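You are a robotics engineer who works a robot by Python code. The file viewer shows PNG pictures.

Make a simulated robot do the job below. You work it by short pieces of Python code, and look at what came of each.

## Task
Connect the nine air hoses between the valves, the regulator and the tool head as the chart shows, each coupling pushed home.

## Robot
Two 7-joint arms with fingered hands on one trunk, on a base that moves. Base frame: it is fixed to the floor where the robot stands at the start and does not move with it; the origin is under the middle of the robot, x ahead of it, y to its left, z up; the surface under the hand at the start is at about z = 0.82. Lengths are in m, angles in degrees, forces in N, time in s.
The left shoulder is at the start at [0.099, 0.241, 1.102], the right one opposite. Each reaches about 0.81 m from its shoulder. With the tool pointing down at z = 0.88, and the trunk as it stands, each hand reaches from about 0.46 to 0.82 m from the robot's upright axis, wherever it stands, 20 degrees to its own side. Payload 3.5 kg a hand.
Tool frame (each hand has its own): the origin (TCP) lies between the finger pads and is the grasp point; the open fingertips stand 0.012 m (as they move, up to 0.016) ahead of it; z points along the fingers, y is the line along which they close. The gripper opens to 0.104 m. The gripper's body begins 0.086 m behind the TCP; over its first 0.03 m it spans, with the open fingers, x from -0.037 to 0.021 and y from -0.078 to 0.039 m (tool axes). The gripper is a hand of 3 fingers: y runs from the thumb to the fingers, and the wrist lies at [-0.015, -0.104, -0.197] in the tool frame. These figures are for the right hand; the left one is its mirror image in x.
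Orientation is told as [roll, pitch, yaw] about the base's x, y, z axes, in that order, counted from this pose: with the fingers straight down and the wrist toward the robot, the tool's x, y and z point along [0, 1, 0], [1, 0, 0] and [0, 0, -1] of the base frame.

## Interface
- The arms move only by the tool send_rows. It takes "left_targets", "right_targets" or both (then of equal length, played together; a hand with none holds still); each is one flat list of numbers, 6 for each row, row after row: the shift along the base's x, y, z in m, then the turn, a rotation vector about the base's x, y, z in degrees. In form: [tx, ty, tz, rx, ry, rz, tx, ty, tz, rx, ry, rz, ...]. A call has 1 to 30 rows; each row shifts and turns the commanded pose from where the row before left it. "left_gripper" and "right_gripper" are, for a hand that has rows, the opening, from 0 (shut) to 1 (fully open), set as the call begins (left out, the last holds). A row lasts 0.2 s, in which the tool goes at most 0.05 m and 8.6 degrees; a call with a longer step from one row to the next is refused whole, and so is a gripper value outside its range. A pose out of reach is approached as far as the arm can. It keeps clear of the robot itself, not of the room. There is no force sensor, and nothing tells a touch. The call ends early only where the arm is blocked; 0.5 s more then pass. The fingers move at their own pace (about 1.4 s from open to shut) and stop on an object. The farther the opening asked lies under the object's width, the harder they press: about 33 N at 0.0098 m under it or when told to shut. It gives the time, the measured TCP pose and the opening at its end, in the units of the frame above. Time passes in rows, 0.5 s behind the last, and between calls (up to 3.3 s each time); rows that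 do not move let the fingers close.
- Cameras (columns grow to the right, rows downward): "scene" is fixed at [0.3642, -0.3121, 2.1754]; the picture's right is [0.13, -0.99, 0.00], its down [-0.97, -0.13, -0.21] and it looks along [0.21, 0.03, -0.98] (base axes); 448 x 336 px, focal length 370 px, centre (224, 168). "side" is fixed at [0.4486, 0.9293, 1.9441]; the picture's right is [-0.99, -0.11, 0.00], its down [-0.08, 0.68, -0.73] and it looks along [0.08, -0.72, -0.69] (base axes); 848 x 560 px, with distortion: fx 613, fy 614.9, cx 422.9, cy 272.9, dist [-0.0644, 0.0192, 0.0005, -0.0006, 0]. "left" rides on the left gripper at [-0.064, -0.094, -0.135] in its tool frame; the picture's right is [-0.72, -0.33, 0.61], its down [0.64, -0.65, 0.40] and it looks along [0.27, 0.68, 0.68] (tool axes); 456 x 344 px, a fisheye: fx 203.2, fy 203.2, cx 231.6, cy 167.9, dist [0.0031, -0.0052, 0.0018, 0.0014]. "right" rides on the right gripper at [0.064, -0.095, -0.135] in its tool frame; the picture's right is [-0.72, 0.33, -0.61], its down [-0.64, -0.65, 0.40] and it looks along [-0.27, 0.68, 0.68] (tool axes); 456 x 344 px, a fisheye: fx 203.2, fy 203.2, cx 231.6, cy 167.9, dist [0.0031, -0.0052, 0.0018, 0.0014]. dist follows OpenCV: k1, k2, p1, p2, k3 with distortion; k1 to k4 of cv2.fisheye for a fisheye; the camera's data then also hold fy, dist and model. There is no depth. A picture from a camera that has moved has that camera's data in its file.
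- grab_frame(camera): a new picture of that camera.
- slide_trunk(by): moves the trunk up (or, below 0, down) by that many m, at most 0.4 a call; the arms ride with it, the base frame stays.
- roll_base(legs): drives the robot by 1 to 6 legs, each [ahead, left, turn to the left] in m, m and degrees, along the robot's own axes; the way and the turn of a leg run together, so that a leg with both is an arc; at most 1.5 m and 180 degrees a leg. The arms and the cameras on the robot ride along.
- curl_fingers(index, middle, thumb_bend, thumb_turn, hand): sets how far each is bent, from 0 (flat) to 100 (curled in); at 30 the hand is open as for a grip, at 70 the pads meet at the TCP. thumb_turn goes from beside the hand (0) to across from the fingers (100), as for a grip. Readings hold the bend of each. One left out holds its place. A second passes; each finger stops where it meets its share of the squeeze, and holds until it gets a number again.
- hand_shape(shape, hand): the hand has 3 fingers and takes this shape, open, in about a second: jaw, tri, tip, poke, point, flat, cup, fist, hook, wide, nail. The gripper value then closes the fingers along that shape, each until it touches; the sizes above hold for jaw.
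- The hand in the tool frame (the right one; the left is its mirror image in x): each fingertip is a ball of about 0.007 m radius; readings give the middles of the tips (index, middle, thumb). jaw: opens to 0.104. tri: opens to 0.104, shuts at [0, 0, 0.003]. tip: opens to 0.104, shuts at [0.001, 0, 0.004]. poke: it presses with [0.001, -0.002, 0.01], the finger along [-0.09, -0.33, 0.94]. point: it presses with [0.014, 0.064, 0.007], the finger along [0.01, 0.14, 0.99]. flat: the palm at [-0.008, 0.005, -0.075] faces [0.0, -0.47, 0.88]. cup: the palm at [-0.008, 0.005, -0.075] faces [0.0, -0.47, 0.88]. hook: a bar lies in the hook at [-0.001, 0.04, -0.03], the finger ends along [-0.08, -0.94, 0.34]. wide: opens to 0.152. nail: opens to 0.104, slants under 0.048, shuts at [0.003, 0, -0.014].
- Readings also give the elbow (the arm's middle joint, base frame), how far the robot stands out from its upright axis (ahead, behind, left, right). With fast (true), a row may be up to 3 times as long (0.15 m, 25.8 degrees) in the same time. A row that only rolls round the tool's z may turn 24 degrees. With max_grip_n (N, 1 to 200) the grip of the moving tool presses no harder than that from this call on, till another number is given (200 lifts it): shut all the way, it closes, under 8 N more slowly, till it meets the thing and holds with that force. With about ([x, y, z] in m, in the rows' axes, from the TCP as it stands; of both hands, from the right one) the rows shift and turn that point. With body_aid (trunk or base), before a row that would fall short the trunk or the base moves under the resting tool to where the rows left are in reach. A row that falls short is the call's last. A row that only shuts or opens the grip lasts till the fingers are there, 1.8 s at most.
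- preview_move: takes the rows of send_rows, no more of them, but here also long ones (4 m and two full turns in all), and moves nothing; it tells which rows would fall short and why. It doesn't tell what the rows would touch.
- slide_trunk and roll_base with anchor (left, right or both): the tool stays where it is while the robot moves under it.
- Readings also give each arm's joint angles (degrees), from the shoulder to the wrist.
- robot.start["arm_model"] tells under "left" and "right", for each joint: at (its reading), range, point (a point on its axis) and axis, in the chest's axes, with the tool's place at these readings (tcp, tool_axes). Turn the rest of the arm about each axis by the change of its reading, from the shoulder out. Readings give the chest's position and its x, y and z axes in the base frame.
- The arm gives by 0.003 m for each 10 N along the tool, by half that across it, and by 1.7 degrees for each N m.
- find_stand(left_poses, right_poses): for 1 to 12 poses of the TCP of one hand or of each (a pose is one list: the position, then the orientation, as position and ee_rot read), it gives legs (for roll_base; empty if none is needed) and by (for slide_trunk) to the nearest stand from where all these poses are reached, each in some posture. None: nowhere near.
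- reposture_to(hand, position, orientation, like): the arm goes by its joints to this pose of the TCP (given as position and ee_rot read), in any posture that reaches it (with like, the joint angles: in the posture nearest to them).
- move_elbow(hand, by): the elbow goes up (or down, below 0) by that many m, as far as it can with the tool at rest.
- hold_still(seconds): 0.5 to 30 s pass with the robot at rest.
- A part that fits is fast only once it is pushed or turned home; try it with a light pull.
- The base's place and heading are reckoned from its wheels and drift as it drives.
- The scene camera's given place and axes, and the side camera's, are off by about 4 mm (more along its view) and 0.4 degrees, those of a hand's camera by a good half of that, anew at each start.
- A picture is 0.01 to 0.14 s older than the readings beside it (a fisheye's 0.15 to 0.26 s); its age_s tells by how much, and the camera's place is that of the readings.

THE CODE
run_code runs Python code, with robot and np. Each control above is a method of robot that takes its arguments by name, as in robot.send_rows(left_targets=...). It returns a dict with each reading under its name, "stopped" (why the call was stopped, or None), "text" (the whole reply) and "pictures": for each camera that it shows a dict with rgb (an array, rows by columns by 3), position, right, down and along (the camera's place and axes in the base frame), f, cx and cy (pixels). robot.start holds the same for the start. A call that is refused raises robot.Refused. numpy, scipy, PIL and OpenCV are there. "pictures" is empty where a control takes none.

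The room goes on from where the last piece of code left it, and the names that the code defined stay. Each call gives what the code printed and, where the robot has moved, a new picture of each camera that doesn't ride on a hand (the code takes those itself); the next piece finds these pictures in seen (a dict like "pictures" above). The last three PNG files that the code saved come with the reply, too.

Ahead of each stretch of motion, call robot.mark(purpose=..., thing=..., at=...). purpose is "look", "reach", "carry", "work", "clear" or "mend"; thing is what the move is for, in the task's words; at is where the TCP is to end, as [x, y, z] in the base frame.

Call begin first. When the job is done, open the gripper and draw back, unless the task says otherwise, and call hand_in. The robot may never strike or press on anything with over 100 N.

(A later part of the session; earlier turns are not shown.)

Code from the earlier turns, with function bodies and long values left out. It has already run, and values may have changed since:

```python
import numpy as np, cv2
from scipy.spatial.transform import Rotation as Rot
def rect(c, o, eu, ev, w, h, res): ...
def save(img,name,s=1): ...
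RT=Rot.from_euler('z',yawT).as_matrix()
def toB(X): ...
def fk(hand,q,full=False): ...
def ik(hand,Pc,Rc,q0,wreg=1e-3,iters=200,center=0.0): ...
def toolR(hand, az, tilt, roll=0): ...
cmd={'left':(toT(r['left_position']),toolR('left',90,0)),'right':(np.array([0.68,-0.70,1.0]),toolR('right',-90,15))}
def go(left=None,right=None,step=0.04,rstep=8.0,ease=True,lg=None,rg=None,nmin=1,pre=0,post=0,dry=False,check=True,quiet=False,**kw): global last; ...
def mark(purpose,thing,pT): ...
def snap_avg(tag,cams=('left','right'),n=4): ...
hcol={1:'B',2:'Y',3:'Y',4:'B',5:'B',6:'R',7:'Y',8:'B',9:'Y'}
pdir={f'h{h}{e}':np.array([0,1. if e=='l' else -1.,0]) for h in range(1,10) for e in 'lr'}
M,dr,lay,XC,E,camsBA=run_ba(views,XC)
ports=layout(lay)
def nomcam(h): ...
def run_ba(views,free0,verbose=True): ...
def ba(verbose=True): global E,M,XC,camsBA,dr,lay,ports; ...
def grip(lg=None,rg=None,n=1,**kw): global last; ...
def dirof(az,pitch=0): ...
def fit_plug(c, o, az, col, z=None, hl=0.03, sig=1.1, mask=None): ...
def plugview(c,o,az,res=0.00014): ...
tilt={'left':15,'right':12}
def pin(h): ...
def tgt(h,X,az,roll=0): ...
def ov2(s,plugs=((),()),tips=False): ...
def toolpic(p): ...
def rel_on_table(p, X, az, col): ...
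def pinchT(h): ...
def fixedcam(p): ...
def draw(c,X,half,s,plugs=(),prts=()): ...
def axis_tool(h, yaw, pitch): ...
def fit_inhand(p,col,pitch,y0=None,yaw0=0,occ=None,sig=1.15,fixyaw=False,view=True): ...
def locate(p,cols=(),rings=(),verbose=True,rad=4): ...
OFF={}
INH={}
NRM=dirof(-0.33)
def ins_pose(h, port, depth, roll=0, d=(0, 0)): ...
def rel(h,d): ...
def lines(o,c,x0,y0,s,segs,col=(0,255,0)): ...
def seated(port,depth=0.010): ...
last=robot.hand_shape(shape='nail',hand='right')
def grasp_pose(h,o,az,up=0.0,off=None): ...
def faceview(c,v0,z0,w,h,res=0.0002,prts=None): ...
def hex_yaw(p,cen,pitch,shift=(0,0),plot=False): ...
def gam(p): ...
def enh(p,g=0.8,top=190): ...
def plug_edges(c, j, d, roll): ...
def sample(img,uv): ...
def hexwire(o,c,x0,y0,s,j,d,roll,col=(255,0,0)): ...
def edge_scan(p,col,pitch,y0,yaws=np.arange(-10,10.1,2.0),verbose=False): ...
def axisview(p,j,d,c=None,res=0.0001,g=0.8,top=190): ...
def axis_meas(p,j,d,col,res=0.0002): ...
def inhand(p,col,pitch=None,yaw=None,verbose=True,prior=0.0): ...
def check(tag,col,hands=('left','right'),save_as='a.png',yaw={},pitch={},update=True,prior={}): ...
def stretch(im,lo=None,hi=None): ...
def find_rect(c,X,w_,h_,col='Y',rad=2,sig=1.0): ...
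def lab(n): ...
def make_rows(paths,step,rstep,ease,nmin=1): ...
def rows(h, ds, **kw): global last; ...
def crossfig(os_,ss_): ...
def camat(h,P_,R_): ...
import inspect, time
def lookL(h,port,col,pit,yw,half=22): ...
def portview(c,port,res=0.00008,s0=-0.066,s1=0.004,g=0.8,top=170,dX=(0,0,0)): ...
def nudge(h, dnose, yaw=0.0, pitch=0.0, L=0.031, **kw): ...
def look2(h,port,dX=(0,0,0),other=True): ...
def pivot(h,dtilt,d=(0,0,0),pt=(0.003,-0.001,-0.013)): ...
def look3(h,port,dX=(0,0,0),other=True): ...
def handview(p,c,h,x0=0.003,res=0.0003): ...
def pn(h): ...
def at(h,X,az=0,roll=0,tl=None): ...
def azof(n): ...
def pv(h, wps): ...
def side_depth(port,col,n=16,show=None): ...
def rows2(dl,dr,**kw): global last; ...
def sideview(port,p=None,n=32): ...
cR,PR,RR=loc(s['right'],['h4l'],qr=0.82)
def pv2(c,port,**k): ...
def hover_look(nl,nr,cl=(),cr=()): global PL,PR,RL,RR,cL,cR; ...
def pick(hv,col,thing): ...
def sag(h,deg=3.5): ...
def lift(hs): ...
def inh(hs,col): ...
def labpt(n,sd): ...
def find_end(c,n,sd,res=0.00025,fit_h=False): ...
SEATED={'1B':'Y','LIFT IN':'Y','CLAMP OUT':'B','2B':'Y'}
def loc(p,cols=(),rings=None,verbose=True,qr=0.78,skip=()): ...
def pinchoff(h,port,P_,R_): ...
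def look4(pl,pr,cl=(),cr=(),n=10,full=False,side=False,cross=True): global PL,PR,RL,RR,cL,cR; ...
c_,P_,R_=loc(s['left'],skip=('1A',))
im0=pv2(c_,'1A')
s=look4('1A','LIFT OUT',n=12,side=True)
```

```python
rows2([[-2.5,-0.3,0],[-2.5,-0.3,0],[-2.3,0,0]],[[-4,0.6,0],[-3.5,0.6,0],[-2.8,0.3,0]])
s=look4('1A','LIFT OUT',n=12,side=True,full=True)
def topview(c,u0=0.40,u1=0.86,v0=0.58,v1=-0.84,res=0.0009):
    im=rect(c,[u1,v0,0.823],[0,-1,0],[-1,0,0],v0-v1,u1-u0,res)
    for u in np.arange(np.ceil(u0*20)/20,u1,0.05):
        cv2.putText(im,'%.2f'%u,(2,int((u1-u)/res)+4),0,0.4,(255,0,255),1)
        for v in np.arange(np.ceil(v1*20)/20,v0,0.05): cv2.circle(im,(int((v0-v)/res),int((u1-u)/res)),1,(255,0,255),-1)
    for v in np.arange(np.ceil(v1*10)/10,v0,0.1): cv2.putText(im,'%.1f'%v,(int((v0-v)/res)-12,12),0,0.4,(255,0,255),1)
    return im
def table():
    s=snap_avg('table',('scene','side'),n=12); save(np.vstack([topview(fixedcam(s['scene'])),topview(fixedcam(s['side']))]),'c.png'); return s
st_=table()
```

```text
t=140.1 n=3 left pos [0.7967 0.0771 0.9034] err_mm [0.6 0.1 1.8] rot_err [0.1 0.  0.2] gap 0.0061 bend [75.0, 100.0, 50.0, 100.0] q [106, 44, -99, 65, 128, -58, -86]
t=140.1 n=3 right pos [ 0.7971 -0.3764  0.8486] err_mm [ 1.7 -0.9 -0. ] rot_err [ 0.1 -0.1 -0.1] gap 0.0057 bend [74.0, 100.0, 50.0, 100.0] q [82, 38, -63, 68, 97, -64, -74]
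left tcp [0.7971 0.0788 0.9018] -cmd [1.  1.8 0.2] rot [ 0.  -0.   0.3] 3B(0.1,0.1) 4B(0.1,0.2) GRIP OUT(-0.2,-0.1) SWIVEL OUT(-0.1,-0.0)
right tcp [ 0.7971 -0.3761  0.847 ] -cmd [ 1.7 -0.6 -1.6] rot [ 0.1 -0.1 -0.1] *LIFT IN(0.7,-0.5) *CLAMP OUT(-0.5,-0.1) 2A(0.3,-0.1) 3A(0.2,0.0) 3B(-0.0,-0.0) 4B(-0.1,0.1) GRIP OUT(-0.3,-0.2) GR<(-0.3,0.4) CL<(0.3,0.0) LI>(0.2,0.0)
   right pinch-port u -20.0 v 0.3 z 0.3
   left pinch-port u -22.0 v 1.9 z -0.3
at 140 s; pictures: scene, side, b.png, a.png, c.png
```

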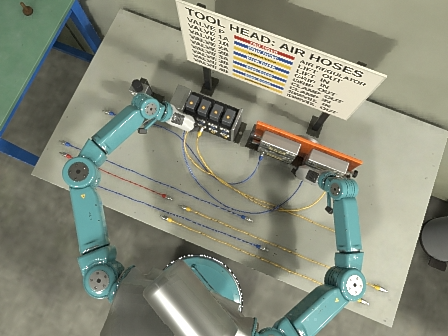

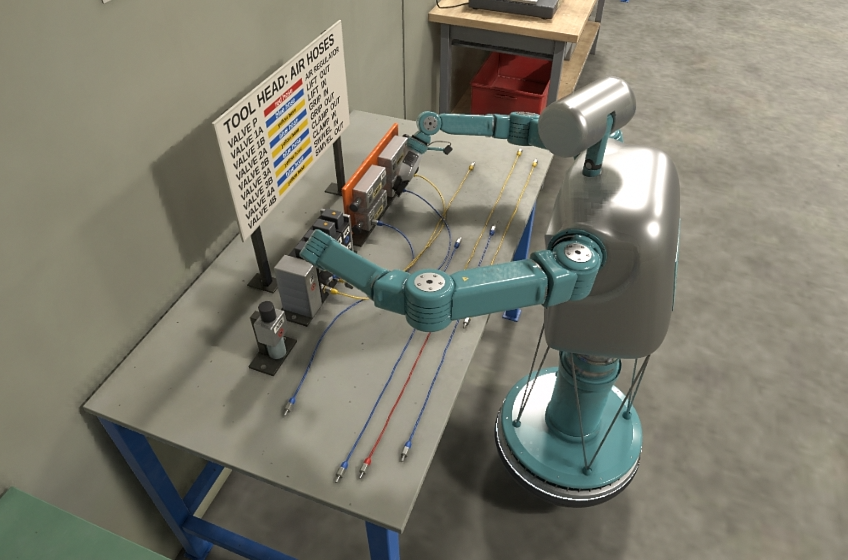

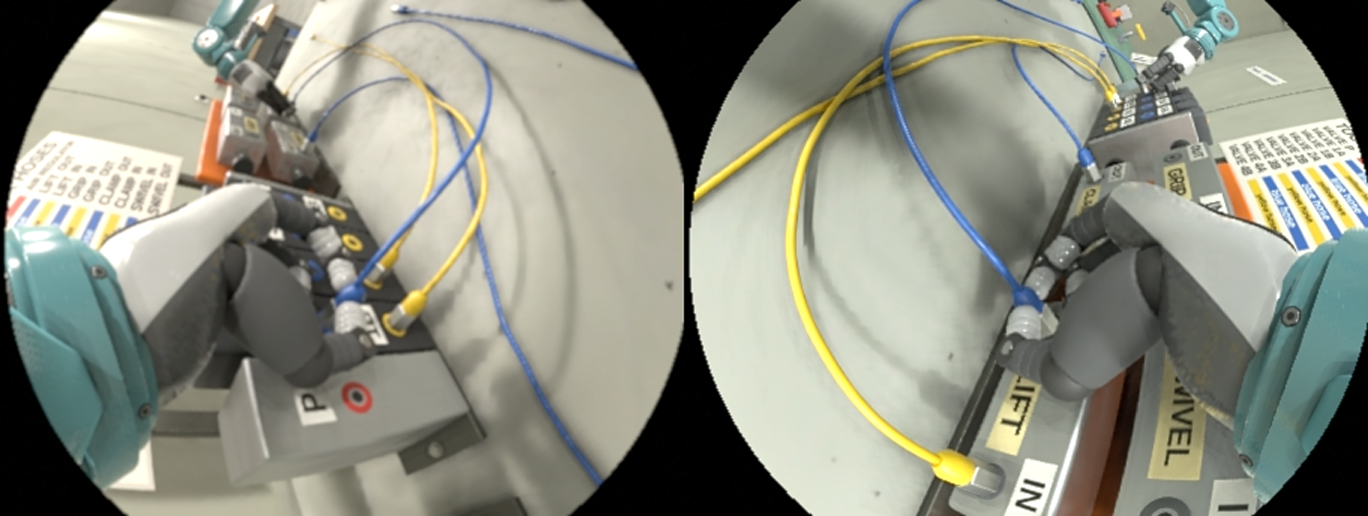

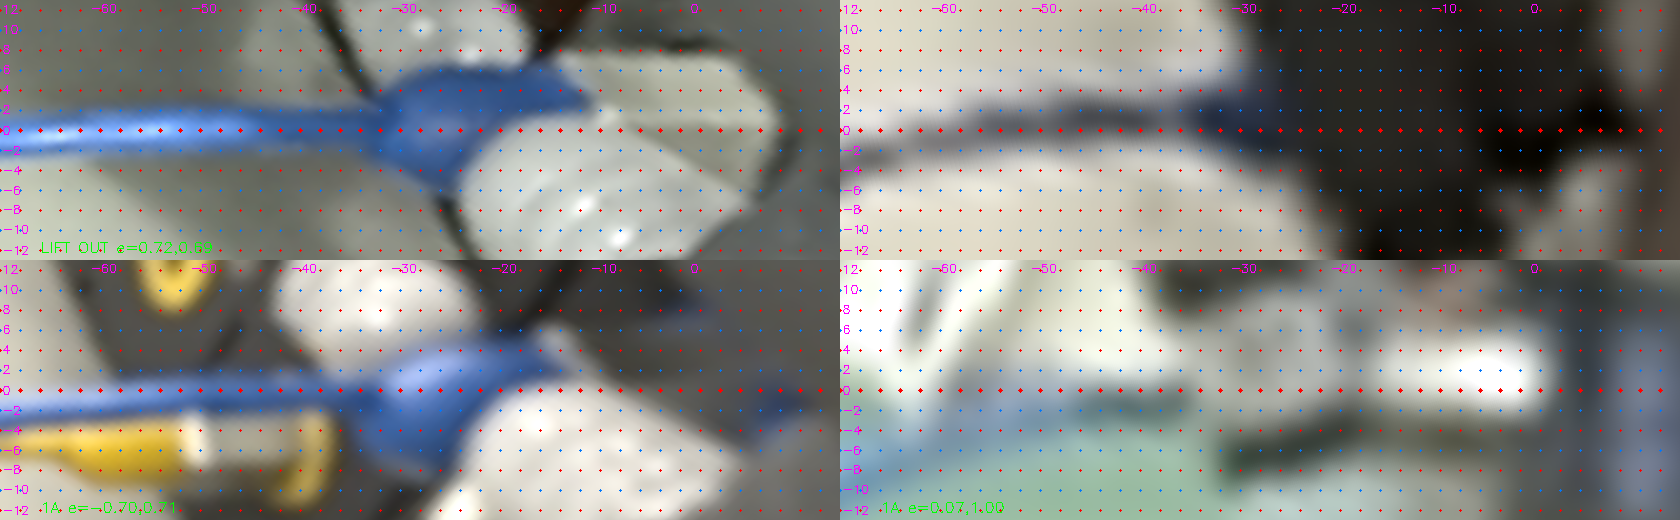

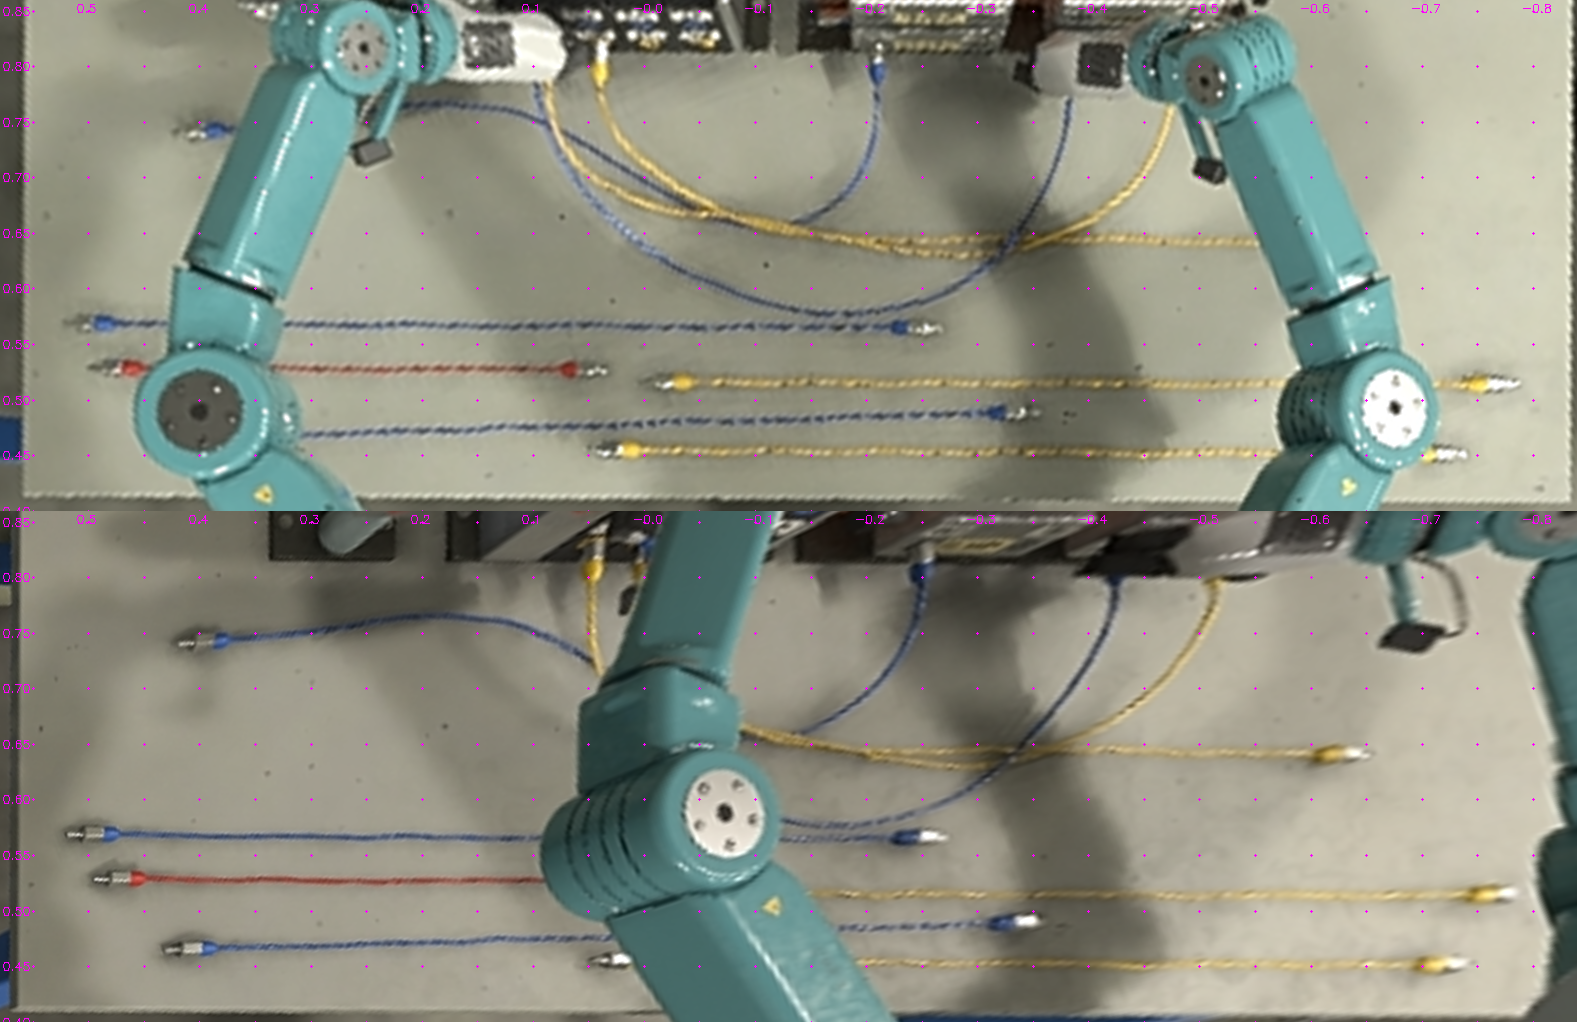

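```python
SEATED.update({'1A':'B','LIFT OUT':'B'})
cS=fixedcam(st_['scene']); cD=fixedcam(st_['side'])
for n,g0 in(('h1l',(0.742,0.385)),('h3r',(0.641,-0.612)),('h5r',(0.565,-0.226))):
    o,az,q=fit_plug(cD,np.r_[g0,0.8257],azof(n),hcol[int(n[1])]); print(n,o,round(az,1),round(q,2),XC[n]); 
    if n!='h5r': XC[n]=o; pdir[n]=dirof(az)
L1=(cmd['left'][0]+[-0.025,0,0.04],cmd['left'][1]); R1=(cmd['right'][0]+[-0.025,0,0.05],cmd['right'][1])
for h,W1,ns in(('left',L1,['h7l','h9l','h8l','h1l','h5l']),('right',R1,['h5r','h7r','h9r','h8r','h3r'])):
    for n in ns:
        az=azof(n); mid=at(h,np.r_[(XC[n][:2]+W1[0][:2])/2,0.93],az/2)
        print(n,pv(h,[W1,mid,grasp_pose(h,XC[n],az,up=0.03),grasp_pose(h,XC[n],az)]).split('fingertips')[0][:-6])
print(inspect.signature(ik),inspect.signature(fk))
print([ (k,v['range']) if isinstance(v,dict) and 'range' in v else k for k,v in enumerate(robot.start['arm_model']['left']['joints'])] if 'joints' in robot.start['arm_model']['left'] else robot.start['arm_model']['left'])
```

```text
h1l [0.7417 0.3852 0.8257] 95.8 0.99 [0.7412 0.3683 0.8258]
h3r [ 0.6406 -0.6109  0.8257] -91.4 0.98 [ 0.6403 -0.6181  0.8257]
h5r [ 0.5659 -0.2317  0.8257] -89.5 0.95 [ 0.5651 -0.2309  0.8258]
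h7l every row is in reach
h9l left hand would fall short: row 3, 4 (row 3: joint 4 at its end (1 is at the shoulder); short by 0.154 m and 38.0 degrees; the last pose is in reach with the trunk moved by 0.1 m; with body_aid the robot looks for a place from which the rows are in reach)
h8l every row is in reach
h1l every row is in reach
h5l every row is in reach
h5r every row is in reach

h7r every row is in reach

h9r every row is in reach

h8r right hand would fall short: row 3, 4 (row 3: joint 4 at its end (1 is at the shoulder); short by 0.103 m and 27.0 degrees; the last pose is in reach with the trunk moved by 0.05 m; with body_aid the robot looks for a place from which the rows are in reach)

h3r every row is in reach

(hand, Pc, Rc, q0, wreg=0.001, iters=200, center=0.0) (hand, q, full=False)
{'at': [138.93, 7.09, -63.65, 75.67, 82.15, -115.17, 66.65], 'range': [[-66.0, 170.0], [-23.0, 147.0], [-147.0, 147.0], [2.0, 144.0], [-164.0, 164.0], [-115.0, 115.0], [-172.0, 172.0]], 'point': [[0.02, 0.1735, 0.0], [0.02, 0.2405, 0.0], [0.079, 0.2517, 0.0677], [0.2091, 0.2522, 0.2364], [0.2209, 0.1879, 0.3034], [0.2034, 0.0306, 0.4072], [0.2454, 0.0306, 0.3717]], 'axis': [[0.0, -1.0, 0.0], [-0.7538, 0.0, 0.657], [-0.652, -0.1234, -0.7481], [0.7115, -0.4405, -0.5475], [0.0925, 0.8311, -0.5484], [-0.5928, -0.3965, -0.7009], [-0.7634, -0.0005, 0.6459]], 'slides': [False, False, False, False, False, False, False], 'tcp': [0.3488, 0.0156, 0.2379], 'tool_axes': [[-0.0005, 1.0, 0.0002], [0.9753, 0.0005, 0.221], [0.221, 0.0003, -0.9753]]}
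at 140 s; pictures: scene, side
```

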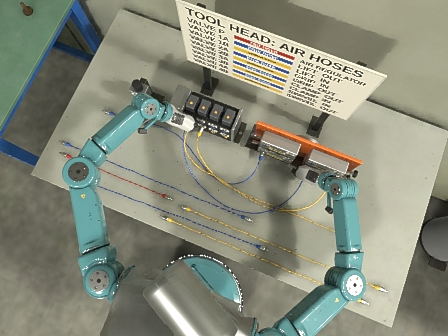

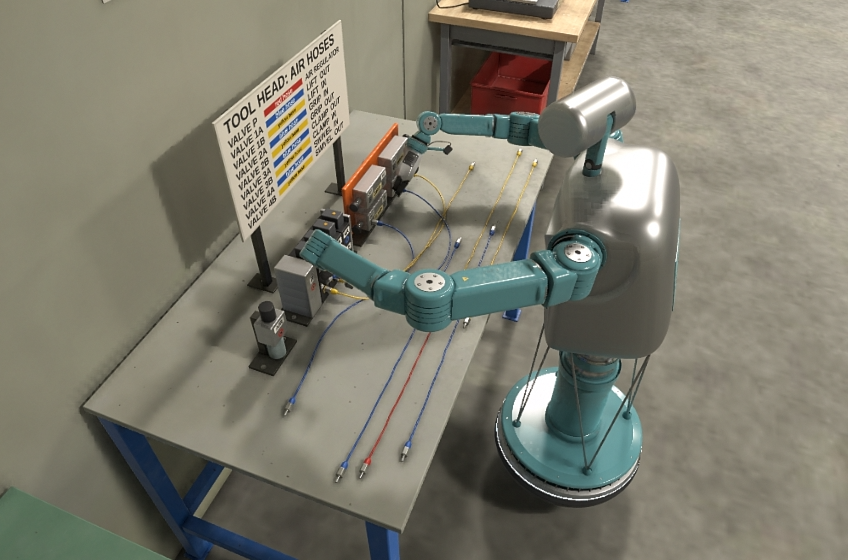

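```python
def fs_pose(w):
    p,R_=w; Rb=RT@R_; e=Rot.from_matrix(Rb@np.array([[0,1,0],[1,0,0],[0,0,-1.]]).T).as_euler('xyz',degrees=True); return [float(x) for x in np.r_[toB(p),e]]
print(fs_pose(cmd['left']),last['left_position'],last['left_ee_rot'])
def ip(h,n,roll=0): return at(h,ports[n]+[-0.015,0,0],0,roll,tl=20)
for nm,l,r in(('B',[grasp_pose('left',XC['h9l'],90),ip('left','4B',-22),ip('left','2A',-22),grasp_pose('left',np.array([0.5,0.22,0.8257]),90)],[grasp_pose('right',XC['h8r'],-90),ip('right','GRIP IN'),ip('right','SWIVEL OUT'),grasp_pose('right',np.array([0.47,-0.52,0.8257]),-90)]),
              ('A',[grasp_pose('left',XC['h7l'],90),ip('left','3B',-22)],[grasp_pose('right',XC['h5r'],-90),ip('right','SWIVEL IN'),ip('right','CLAMP IN'),grasp_pose('right',np.array([0.52,-0.6,0.8257]),-90)]),
              ('red',[grasp_pose('left',XC['h6l'],90),ip('left','AIR')],[grasp_pose('right',XC['h6r'],-90),ip('right','P',-22)]),
              ('redL',[grasp_pose('left',XC['h6l'],90),ip('left','AIR'),ip('left','P',20)],None)):
    k=dict(left_poses=[fs_pose(w) for w in l]); 
    if r: k['right_poses']=[fs_pose(w) for w in r]
    print(nm,robot.find_stand(**k)['text'])
```

```text
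[0.7904185934358502, -0.122107979588342, 0.9016038747782564, 19.500043385517348, 0.017620370487868905, -104.39129373072258] [0.791, -0.1222, 0.9034] [19.5, 0.1, -104.2]
B legs: [[0.075, -0.075, 0.0]]
by: 0.2
A legs: [[0.15, -0.075, 0.0]]
by: 0.2
red legs: [[0.15, 0.375, 0.0]]
by: 0.2
redL legs: [[0.075, 0.15, 0.0]]
by: 0.0
at 140 s; pictures: scene, side
```

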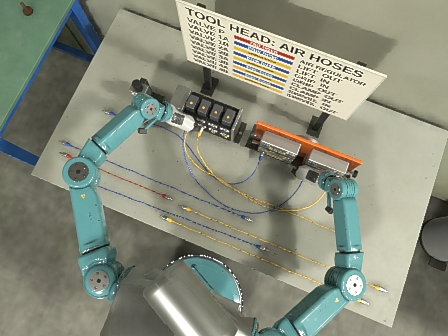

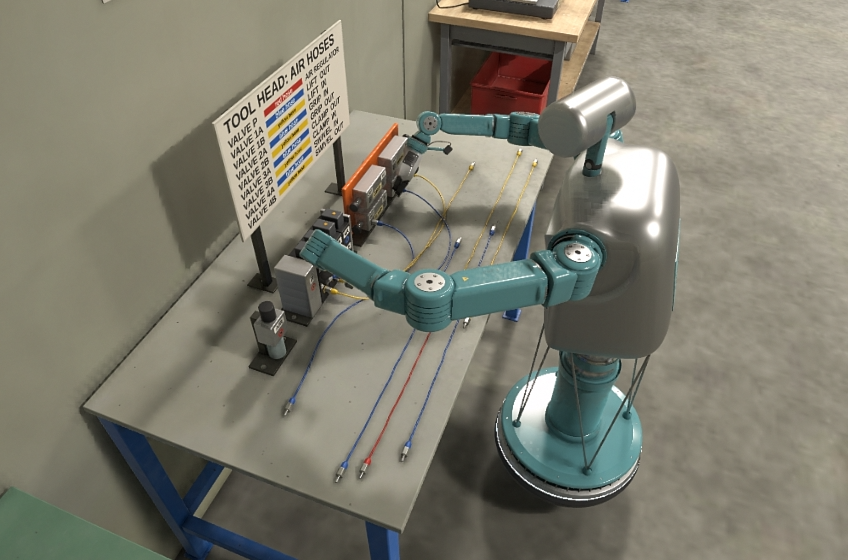

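```python
XC['h5r']=np.array([0.5655,-0.231,0.8257])
R2=at('right',[0.66,-0.30,0.915],-50); R3=grasp_pose('right',XC['h5r'],-90,up=0.03)
print(pv('right',[R1,R2,R3,grasp_pose('right',XC['h5r'],-90),at('right',[0.575,-0.25,0.88],-85),at('right',[0.66,-0.39,0.93],-50),at('right',[0.735,-0.455,0.938],-10,tl=20),ip('right','SWIVEL IN')]).split('fingertips')[0])
L2=at('left',[0.66,0.09,0.93],45); L3=grasp_pose('left',XC['h7l'],90,up=0.03)
print(pv('left',[L1,L2,L3,grasp_pose('left',XC['h7l'],90),at('left',[0.54,-0.03,0.88],85),at('left',[0.66,-0.02,0.92],45,-10),at('left',[0.74,-0.015,0.89],8,-20,tl=20),ip('left','3B',-22)]).split('fingertips')[0])
for h,ws in(('right',[R3,ip('right','SWIVEL IN'),ip('right','GRIP IN'),ip('right','GRIP OUT'),ip('right','SWIVEL OUT')]),('left',[L3,ip('left','3B',-22),ip('left','4B',-22),ip('left','4A',-22)])):
    q=np.array(last[h+'_joint angles'])
    for w in ws:
        try: print(h,ik(h,*( (lambda ch,ax: (ax@(toB(w[0])-ch),ax@RT@w[1]))(np.array(last['chest position']),np.array(last['chest axes']))),q))
        except Exception as e: print('ERR',e); break
```

```text
every row is in reach
right 
every row is in reach
left 
right (array([ 100.0516,   10.8581, -102.4117,  121.6604,   52.1333, -112.6492,  100.5913]), np.float64(2.9561754745295277e-07), array([[ 0.02  , -0.1735,  0.    ],
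       [ 0.02  , -0.2405,  0.    ],
       [ 0.1075, -0.2575,  0.0156],
       [ 0.318 , -0.2698,  0.0465],
       [ 0.3163, -0.1784,  0.0264],
       [ 0.2554, -0.0052, -0.0195],
       [ 0.2967, -0.0223, -0.0516]]))
right (array([ 90.0714,  41.7464, -59.6397,  57.4046, 103.3256, -78.0247, -85.6878]), np.float64(1.8639368337209653e-05), array([[ 0.02  , -0.1735,  0.    ],
       [ 0.02  , -0.2405,  0.    ],
       [ 0.0875, -0.3007,  0.0001],
       [ 0.2615, -0.4229,  0.0148],
       [ 0.3496, -0.4326,  0.0451],
       [ 0.5172, -0.3979,  0.1259],
       [ 0.541 , -0.3648,  0.089 ]]))
right (array([ 91.1001,  28.5511, -64.9959,  67.749 ,  94.1005, -67.8575, -63.6008]), np.float64(6.609746266952936e-06), array([[ 0.02  , -0.1735,  0.    ],
       [ 0.02  , -0.2405,  0.    ],
       [ 0.0995, -0.2837,  0.0016],
       [ 0.2971, -0.3618,  0.0174],
       [ 0.3805, -0.3337,  0.0493],
       [ 0.5179, -0.2285,  0.126 ],
       [ 0.5417, -0.1954,  0.0892]]))
right (array([ 93.1163,  17.0597, -68.0613,  63.318 ,  89.4374, -64.3896, -56.2218]), np.float64(2.5345651185698975e-06), array([[ 0.02  , -0.1735,  0.    ],
       [ 0.02  , -0.2405,  0.    ],
       [ 0.1064, -0.267 ,  0.0047],
       [ 0.3152, -0.3035,  0.0268],
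       [ 0.3946, -0.2637,  0.0561],
       [ 0.5183, -0.1387,  0.1261],
       [ 0.5421, -0.1056,  0.0892]]))
right (array([ 89.8616,  36.2881, -62.0796,  66.0848,  98.7127, -71.9122, -72.8212]), np.float64(1.9376929380747368e-06), array([[ 0.02  , -0.1735,  0.    ],
       [ 0.02  , -0.2405,  0.    ],
       [ 0.0929, -0.294 , -0.0001],
       [ 0.2782, -0.3986,  0.0128],
       [ 0.365 , -0.3858,  0.0453],
       [ 0.5176, -0.308 ,  0.126 ],
       [ 0.5414, -0.2749,  0.0891]]))
left (array([ 108.1118,   21.1938, -112.8963,  141.6544,   54.4267, -110.1127,  113.0458]), np.float64(2.1356795124135466e-07), array([[ 0.02  ,  0.1735,  0.    ],
       [ 0.02  ,  0.2405,  0.    ],
       [ 0.1002,  0.2732,  0.0262],
       [ 0.2998,  0.3249,  0.0798],
       [ 0.2877,  0.2392,  0.0439],
       [ 0.2075,  0.0847, -0.0304],
       [ 0.2488,  0.1019, -0.0624]]))
left (array([ 110.7901,   23.4232, -113.7278,   65.6803,  108.9119,  -51.9348,  -62.9047]), np.float64(2.330871691612448e-06), array([[0.02  , 0.1735, 0.    ],
       [0.02  , 0.2405, 0.    ],
       [0.0976, 0.2765, 0.0295],
       [0.2926, 0.3363, 0.0911],
       [0.38  , 0.303 , 0.0944],
       [0.5302, 0.1891, 0.0772],
       [0.5561, 0.1739, 0.0311]]))
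left (array([ 110.7049,   17.1072, -114.2079,   62.9615,  108.9162,  -51.5211,  -58.9302]), np.float64(1.0753207646032434e-05), array([[0.02  , 0.1735, 0.    ],
       [0.02  , 0.2405, 0.    ],
       [0.1009, 0.2671, 0.0306],
       [0.301 , 0.3042, 0.0936],
       [0.3863, 0.2658, 0.0968],
       [0.53  , 0.1442, 0.0771],
       [0.5559, 0.129 , 0.0311]]))
left (array([ 115.7124,   17.7561, -111.9579,   63.4782,  110.9688,  -57.0866,  -59.0026]), np.float64(1.2331925849514926e-05), array([[0.02  , 0.1735, 0.    ],
       [0.02  , 0.2405, 0.    ],
       [0.0976, 0.2681, 0.0374],
       [0.2908, 0.3071, 0.1184],
       [0.3749, 0.268 , 0.1311],
       [0.518 , 0.1442, 0.1298],
       [0.5439, 0.129 , 0.0837]]))
at 140 s; pictures: scene, side
```

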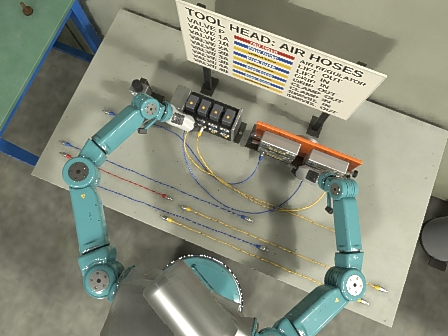

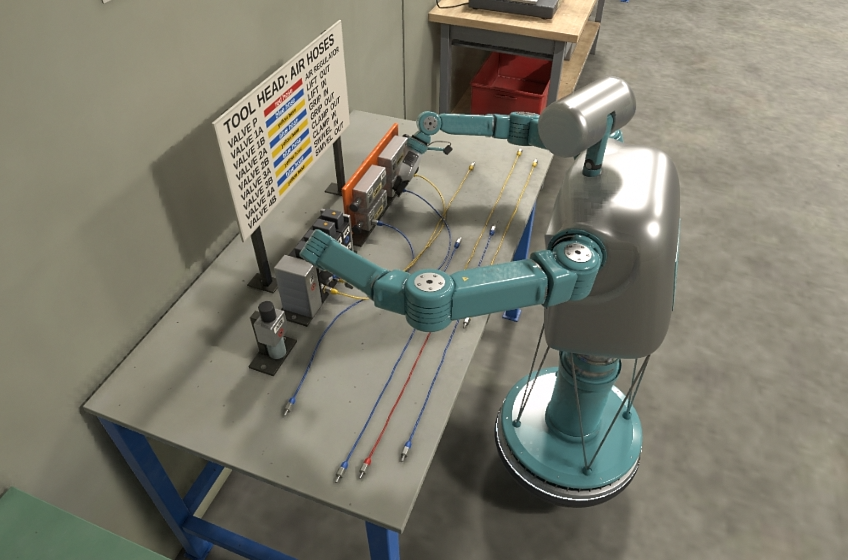

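```python
def release(hs,op=0.21):
    st=[[2.5,0,0],[0,0,0],[-1,0,7]]
    mark('clear','hose plugs pushed home',cmd[hs[0]][0]+[-0.025,0,0.04])
    rows2(st if 'left' in hs else None,st if 'right' in hs else None,max_grip_n=200,**{h+'_gripper':op for h in hs})
release(['left','right'])
tilt['right']=22
R3=grasp_pose('right',XC['h5r'],-90,up=0.03)
mark('reach','blue hose plug for SWIVEL IN',R3[0])
go(left=[L1,at('left',[0.72,0.10,0.965],20)],right=[R1,R2,R3],step=0.045,rg=0.2)
hv=hover_look(None,'h5r',[],['h8r','h7l'])
```

```text
t=141.2 n=3 left pos [0.7963 0.0778 0.9107] err_mm [-1.3  0.8  2.1] rot_err [ 0.2 -0.2  0.1] gap 0.0219 bend [72.0, 97.0, 50.0, 100.0] q [107, 43, -98, 65, 128, -59, -86]
t=141.2 n=3 right pos [ 0.7954 -0.3773  0.855 ] err_mm [-1.5 -1.9 -0.6] rot_err [ 0.1 -0.1 -0. ] gap 0.023 bend [72.0, 96.0, 50.0, 100.0] q [82, 38, -63, 68, 97, -65, -74]
t=144.8 n=15 left pos [0.7272 0.1007 0.9556] err_mm [-0.9 -0.9  0.9] rot_err [ 0.1  0.  -0.2] gap 0.0223 bend [71.0, 93.0, 50.0, 100.0] q [126, 62, -112, 101, 106, -44, -44]
t=144.8 n=15 right pos [ 0.564  -0.2406  0.8443] err_mm [-1.5  0.   0.8] rot_err [-0.1 -0.   0.1] gap 0.0215 bend [72.0, 93.0, 50.0, 100.0] q [97, 12, -99, 122, 49, -115, 98]
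left tcp [0.7269 0.1012 0.9539] -cmd [-1.2 -0.5 -0.7] rot [ 0.1  0.  -0.1] 3B(0.0,-0.0) 4B(0.1,0.1) GRIP OUT(-0.1,-0.1)
right tcp [ 0.564  -0.2411  0.844 ] -cmd [-1.5 -0.5  0.5] rot [-0.1 -0.  -0. ] GRIP IN(0.3,-0.0) GRIP OUT(-0.1,0.1)
h5r [ 0.5646 -0.2296  0.8257] moved [-0.9  1.4  0. ] az -90.0 q 0.70
at 145 s; pictures: scene, side, b.png, a.png
```

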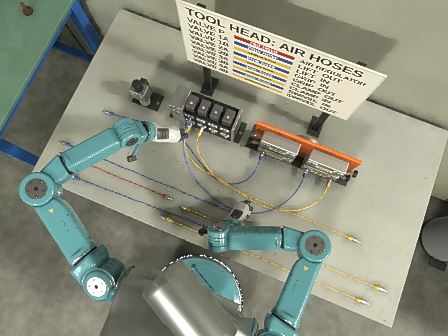

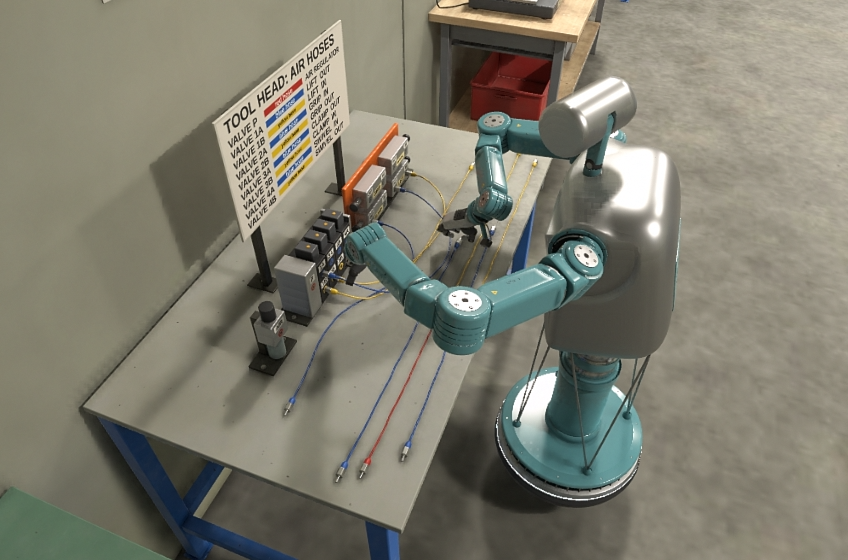

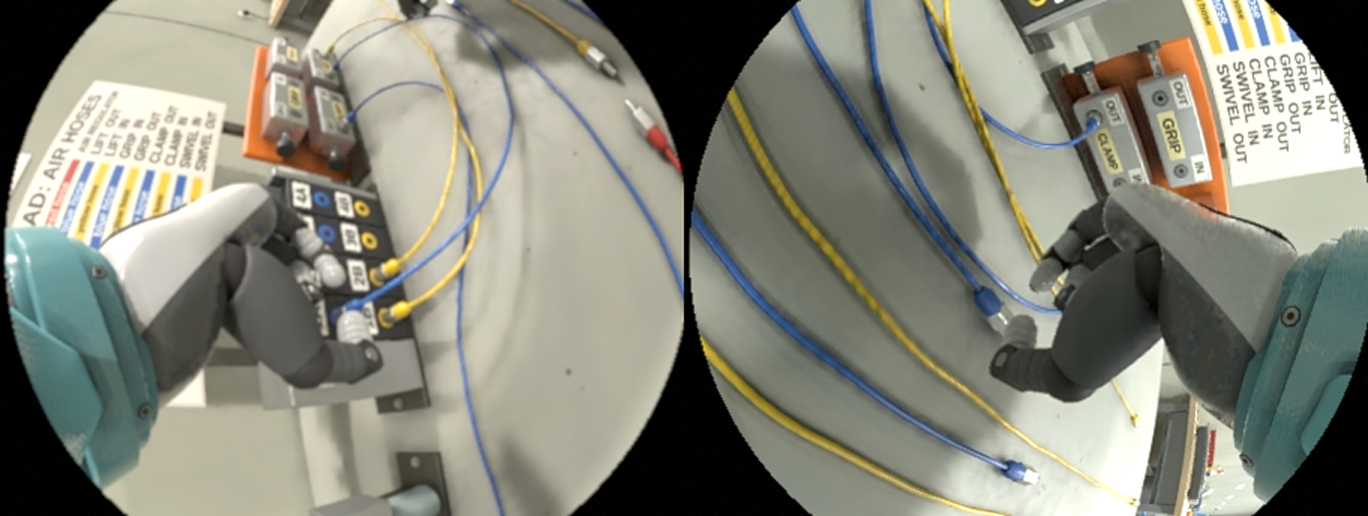

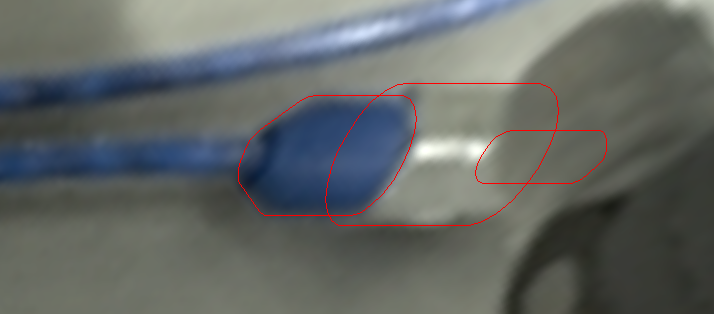

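```python
o=np.array([0.5650,-0.2303,0.8257]); off=np.array([-0.0013,-0.0005,0.0003])
w=grasp_pose('right',o,-90,up=0.0055,off=off)
go(right=[w],nmin=3,quiet=True); grip(None,0,max_grip_n=4)
mark('carry','blue hose plug clear of the other hose',w[0]+[0.002,-0.085,0])
go(right=rel('right',[2,-85,0]),step=0.025)
grip(None,0.22,max_grip_n=200)
XC['h5r']=o+[0.002,-0.085,0]
hv=hover_look(None,'h5r',[],['h8r'])
```

```text
t=147.2 n=0 right pos [ 0.565  -0.2394  0.822 ] err_mm [-1.3  0.   3.3] rot_err [-0.   0.1  0.1] gap 0.0092 bend [74.0, 96.0, 50.0, 100.0] q [99, 10, -106, 121, 50, -110, 102]
   tips [[0.0031, 0.0113, -0.0133], [-0.0093, -0.004, -0.0522], [0.0018, -0.0132, -0.0153]]
t=148.6 n=5 right pos [ 0.5675 -0.3243  0.8209] err_mm [-0.8  0.1  2.2] rot_err [0.2 0.  0.1] gap 0.0091 bend [74.0, 98.0, 50.0, 100.0] q [108, 25, -117, 133, 48, -100, 104]
t=149.7 n=0 right pos [ 0.5674 -0.3265  0.8179] err_mm [-0.9 -2.1 -0.8] rot_err [-0.   0.   0.1] gap 0.0225 bend [71.0, 94.0, 50.0, 100.0] q [108, 25, -117, 133, 48, -100, 104]
   tips [[0.0019, 0.0189, -0.0126], [-0.0098, -0.0039, -0.0493], [0.0016, -0.0194, -0.015]]
left tcp [0.727  0.101  0.9541] -cmd [-1.1 -0.7 -0.5] rot [ 0.1  0.  -0.1] 3B(0.0,0.0) 4B(0.1,0.1) CLAMP IN(-0.3,0.0) GRIP OUT(0.1,-0.2)
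right tcp [ 0.5679 -0.3274  0.8173] -cmd [-0.4 -3.  -1.3] rot [-0.   0.1  0. ] CLAMP IN(0.2,0.1) GRIP OUT(-0.2,0.2) SWIVEL OUT(0.0,-0.2)
h5r [ 0.5658 -0.3144  0.8257] moved [-1.2  0.9  0. ] az -91.1 q 0.91
at 150 s; pictures: scene, side, b.png, a.png
```

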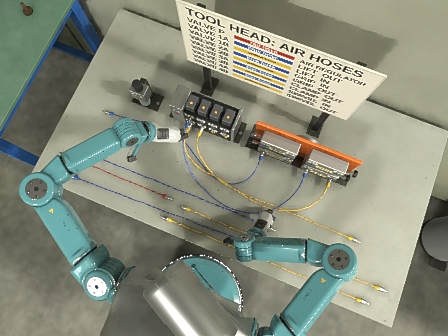

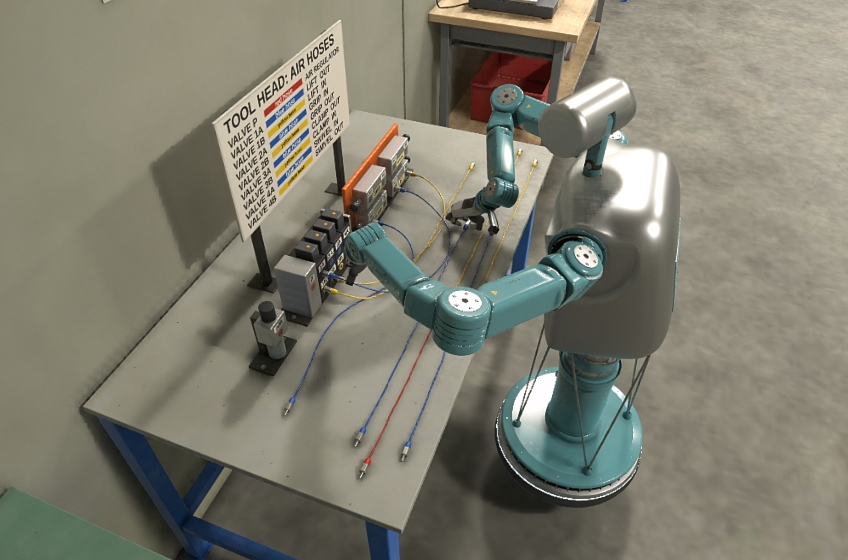

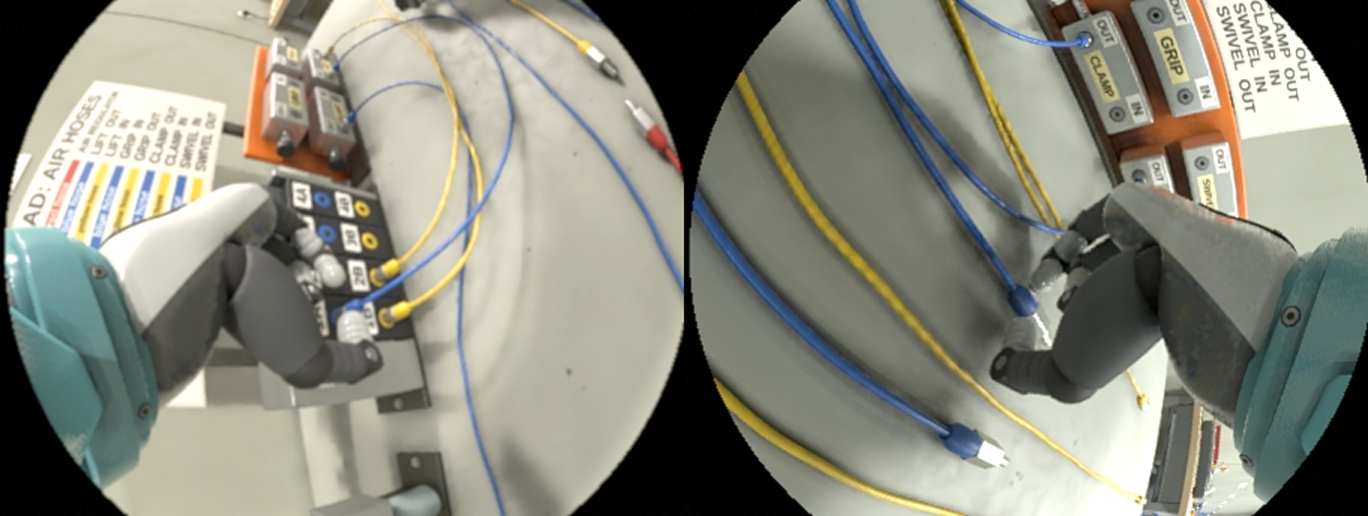

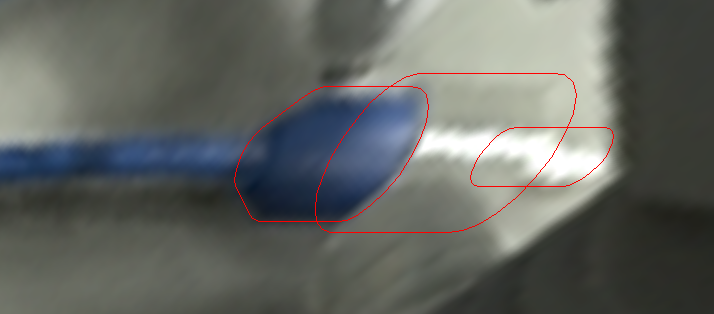

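```python
def pick(hv,col,thing,up=0.0008,nmin=4):
    w={h:[grasp_pose(h,o,az,up=up,off=np.array([off[0],off[1],0.5*off[2]]))] for h,(o,az,off) in hv.items()}
    mark('reach',thing,next(iter(w.values()))[0][0])
    go(**w,nmin=nmin,quiet=True); grip(0 if 'left' in w else None,0 if 'right' in w else None,max_grip_n=6)
    bad=[h for h in w if last[h+'_finger_gap']>0.012]
    if bad:
        st=[[0,0,1.3],[0,0,0]]; rows2(st if 'left' in bad else None,st if 'right' in bad else None,max_grip_n=8)
    inh(list(w),col)
    assert all(0.0055<last[h+'_finger_gap']<0.012 for h in w)
def lift(hs,deg=6):
    st=[[0,0,6],[0,0,8],[0,0,8]]; rows2(st if 'left' in hs else None,st if 'right' in hs else None,max_grip_n=9)
    assert all(0.005<last[h+'_finger_gap'] for h in hs)
    for h in hs: sag(h,deg[h] if isinstance(deg,dict) else deg)
def ins2(h,port,depth,roll=0,tl=19.5):
    j,d=INH[h]; R_=toolR(h,0,tl,roll); a=R_@d; R_=Rot.from_euler('z',-0.26-np.degrees(np.arctan2(a[1],a[0]))*0.7,degrees=True).as_matrix()@R_
    a=R_@d; print(h,'plug el %.1f az %.1f'%(np.degrees(np.arcsin(a[2])),np.degrees(np.arctan2(a[1],a[0]))))
    return (ports[port]+depth*NRM-R_@(j+0.031*d)-OFF[h],R_)
o,az,off=hv['right']; pick({'right':(o,-90.5,np.array([-0.0005,-0.002,-0.001]))},'B','blue hose plug for SWIVEL IN',nmin=2)
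OFF['right']=np.array([-0.0015,0,-0.002])
mark('carry','blue hose plug to SWIVEL IN',ports['SWIVEL IN']+[-0.036,0,-0.01])
lift(['right'],8)
wr=ins2('right','SWIVEL IN',-0.005)
tilt['left']=22; L3=grasp_pose('left',XC['h7l'],90,up=0.03)
go(left=[at('left',[0.65,0.07,0.95],48),at('left',[0.55,0.0,0.90],82),L3],right=[at('right',[0.578,-0.33,0.885],-85),at('right',[0.66,-0.41,0.93],-50),at('right',[0.735,-0.458,0.938],-10,tl=20),wr],max_grip_n=10,lg=0.22)
hv=hover_look('h7l',None,['h6r','h9l'],[])
s=snap_avg('chk',('right',),n=16); cR,PR,RR=loc(s['right'],skip=('SWIVEL IN',)); pinchoff('right','SWIVEL IN',PR,RR)
save(np.hstack([pv2(cR,'SWIVEL IN'),sideview('SWIVEL IN')]),'c.png')
```

```text
t=151.6 n=0 right pos [ 0.5648 -0.3238  0.8149] err_mm [-1.4 -1.7  0.1] rot_err [-0.  -0.1  0.1] gap 0.0108 bend [75.0, 94.0, 50.0, 100.0] q [108, 24, -117, 132, 48, -101, 105]
   tips [[0.0034, 0.0099, -0.0158], [-0.0092, -0.0047, -0.0476], [0.0018, -0.0141, -0.0164]]
   right off [-0.8  0.   3.2] y0 -1.9 | hose t 0.7 0.5 sil -7.8 (0.09) | yaw hose -1.5 long 1.6 -> 0.7 q 0.93
right [-0.0029 -0.0018 -0.0091] [-0.9271  0.0129  0.3746] [[0.0034, 0.0099, -0.0158], [-0.0092, -0.0047, -0.0476], [0.0018, -0.0141, -0.0164]]
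t=152.8 n=3 right pos [ 0.5628 -0.3238  0.8367] err_mm [-3.5 -1.7 -0.1] rot_err [-0.  -0.1  0.1] gap 0.0078 bend [74.0, 98.0, 50.0, 100.0] q [110, 25, -114, 134, 51, -102, 104]
right plug el 5.5 az -0.0
PREVIEW left hand would fall short: row 10, 11 (row 10: joint 4 at its end (1 is at the shoulder); short by 0.026 m and 6.0 degrees; another posture of the arm reaches the last pose; with body_aid the robot looks for a place from which the rows are in reach)
left fingertips at the last pose, as now bent (base frame): [[0.509, -0.164, 0.856], [0.486, -0.16, 0.892], [0.472, -0.155, 0.858]]
right fingertips at the last pose, as now bent (base frame): [[0.629, -0.631, 0.935], [0.623, -0.643, 0.978], [0.623, -0.653, 0.937]]
Traceback (most recent call last):
  File "code145", line 25, in <module>
    go(left=[at('left',[0.65,0.07,0.95],48),at('left',[0.55,0.0,0.90],82),L3],right=[at('right',[0.578,-0.33,0.885],-85),at('right',[0.66,-0.41,0.93],-50),at('right',[0.735,-0.458,0.938],-10,tl=20),wr],max_grip_n=10,lg=0.22)
    ~~^^^^^^^^^^^^^^^^^^^^^^^^^^^^^^^^^^^^^^^^^^^^^^^^^^^^^^^^^^^^^^^^^^^^^^^^^^^^^^^^^^^^^^^^^^^^^^^^^^^^^^^^^^^^^^^^^^^^^^^^^^^^^^^^^^^^^^^^^^^^^^^^^^^^^^^^^^^^^^^^^^^^^^^^^^^^^^^^^^^^^^^^^^^^^^^^^^^^^^^^^^^^^^^^^^^^^^^^^^
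  File "code13", line 36, in go
    if 'short' in pv['text'] and 'no row' not in pv['text'].lower(): print('PREVIEW',pv['text']); raise RuntimeError('preview falls short')
                                                                                                  ^^^^^^^^^^^^^^^^^^^^^^^^^^^^^^^^^^^^^^^^^
RuntimeError: preview falls short
at 153 s; pictures: scene, side, c.png
```

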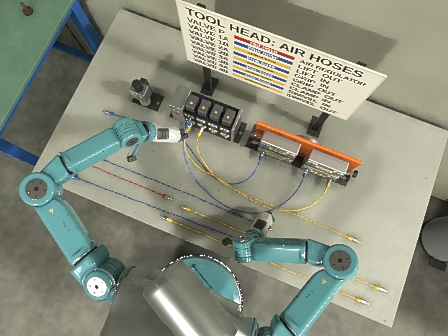

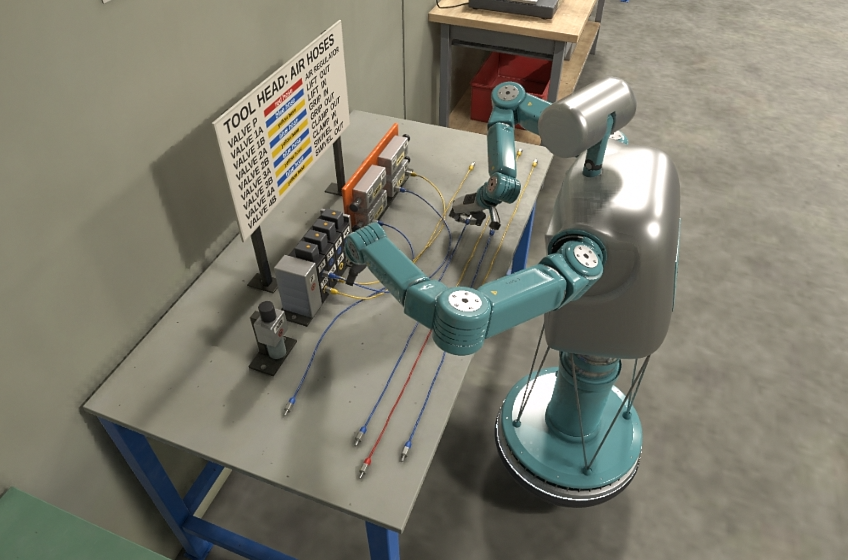

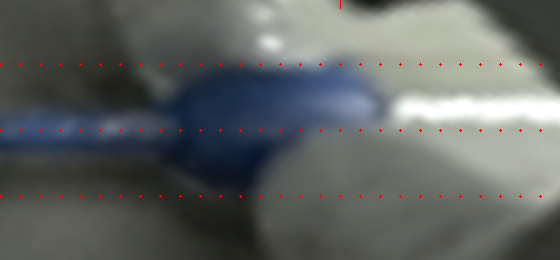

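```python
tilt['left']=23; L3=grasp_pose('left',XC['h7l'],90,up=0.025)
go(left=[at('left',[0.655,0.03,0.935],45),at('left',[0.565,-0.025,0.878],74),L3],right=[at('right',[0.578,-0.33,0.885],-85),at('right',[0.66,-0.41,0.93],-50),at('right',[0.735,-0.458,0.938],-10,tl=20),wr],max_grip_n=10,lg=0.22)
hv=hover_look('h7l',None,['h6r','h9l'],[])
s=snap_avg('chk',('right',),n=16); cR,PR,RR=loc(s['right'],skip=('SWIVEL IN',)); pinchoff('right','SWIVEL IN',PR,RR)
save(np.hstack([pv2(cR,'SWIVEL IN'),sideview('SWIVEL IN')]),'c.png')
```

```text
t=156.0 n=14 left pos [ 0.5176 -0.0237  0.8404] err_mm [1.3 0.9 1.8] rot_err [ 0.  -0.1  0.2] gap 0.0223 bend [71.0, 93.0, 50.0, 100.0] q [114, 19, -118, 142, 57, -105, 117]
t=156.0 n=14 right pos [ 0.7731 -0.4659  0.9235] err_mm [-2.  -0.6 -0. ] rot_err [-0.2  0.  -0. ] gap 0.0073 bend [74.0, 100.0, 50.0, 100.0] q [114, 50, -106, 70, 133, -60, -89]
left tcp [ 0.5163 -0.0251  0.8386] -cmd [-0.  -0.5 -0. ] rot [0.  0.  0.3] h9l(0.5,-0.2) 3B(0.1,0.1) 4A(-0.0,-0.0) 4B(-0.0,-0.1)
right tcp [ 0.774  -0.4657  0.9223] -cmd [-1.2 -0.4 -1.3] rot [-0.3  0.   0. ] *LIFT IN(0.4,-0.3) *CLAMP OUT(-0.1,-0.0) CLAMP IN(0.2,-0.1) GRIP OUT(-0.3,0.2)
h7l [ 0.5171 -0.0332  0.8258] moved [0.8 1.2 0. ] az 87.2 q 0.94
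right tcp [ 0.7742 -0.4655  0.9223] -cmd [-1.  -0.1 -1.2] rot [-0.3 -0.   0. ] *LIFT IN(0.3,-0.2) *CLAMP OUT(-0.1,-0.0) CLAMP IN(0.1,-0.1) GRIP OUT(-0.3,0.1) LI>(0.2,-0.1)
   right pinch-port u -42.5 v 0.7 z -1.8
at 156 s; pictures: scene, side, b.png, a.png, c.png
```

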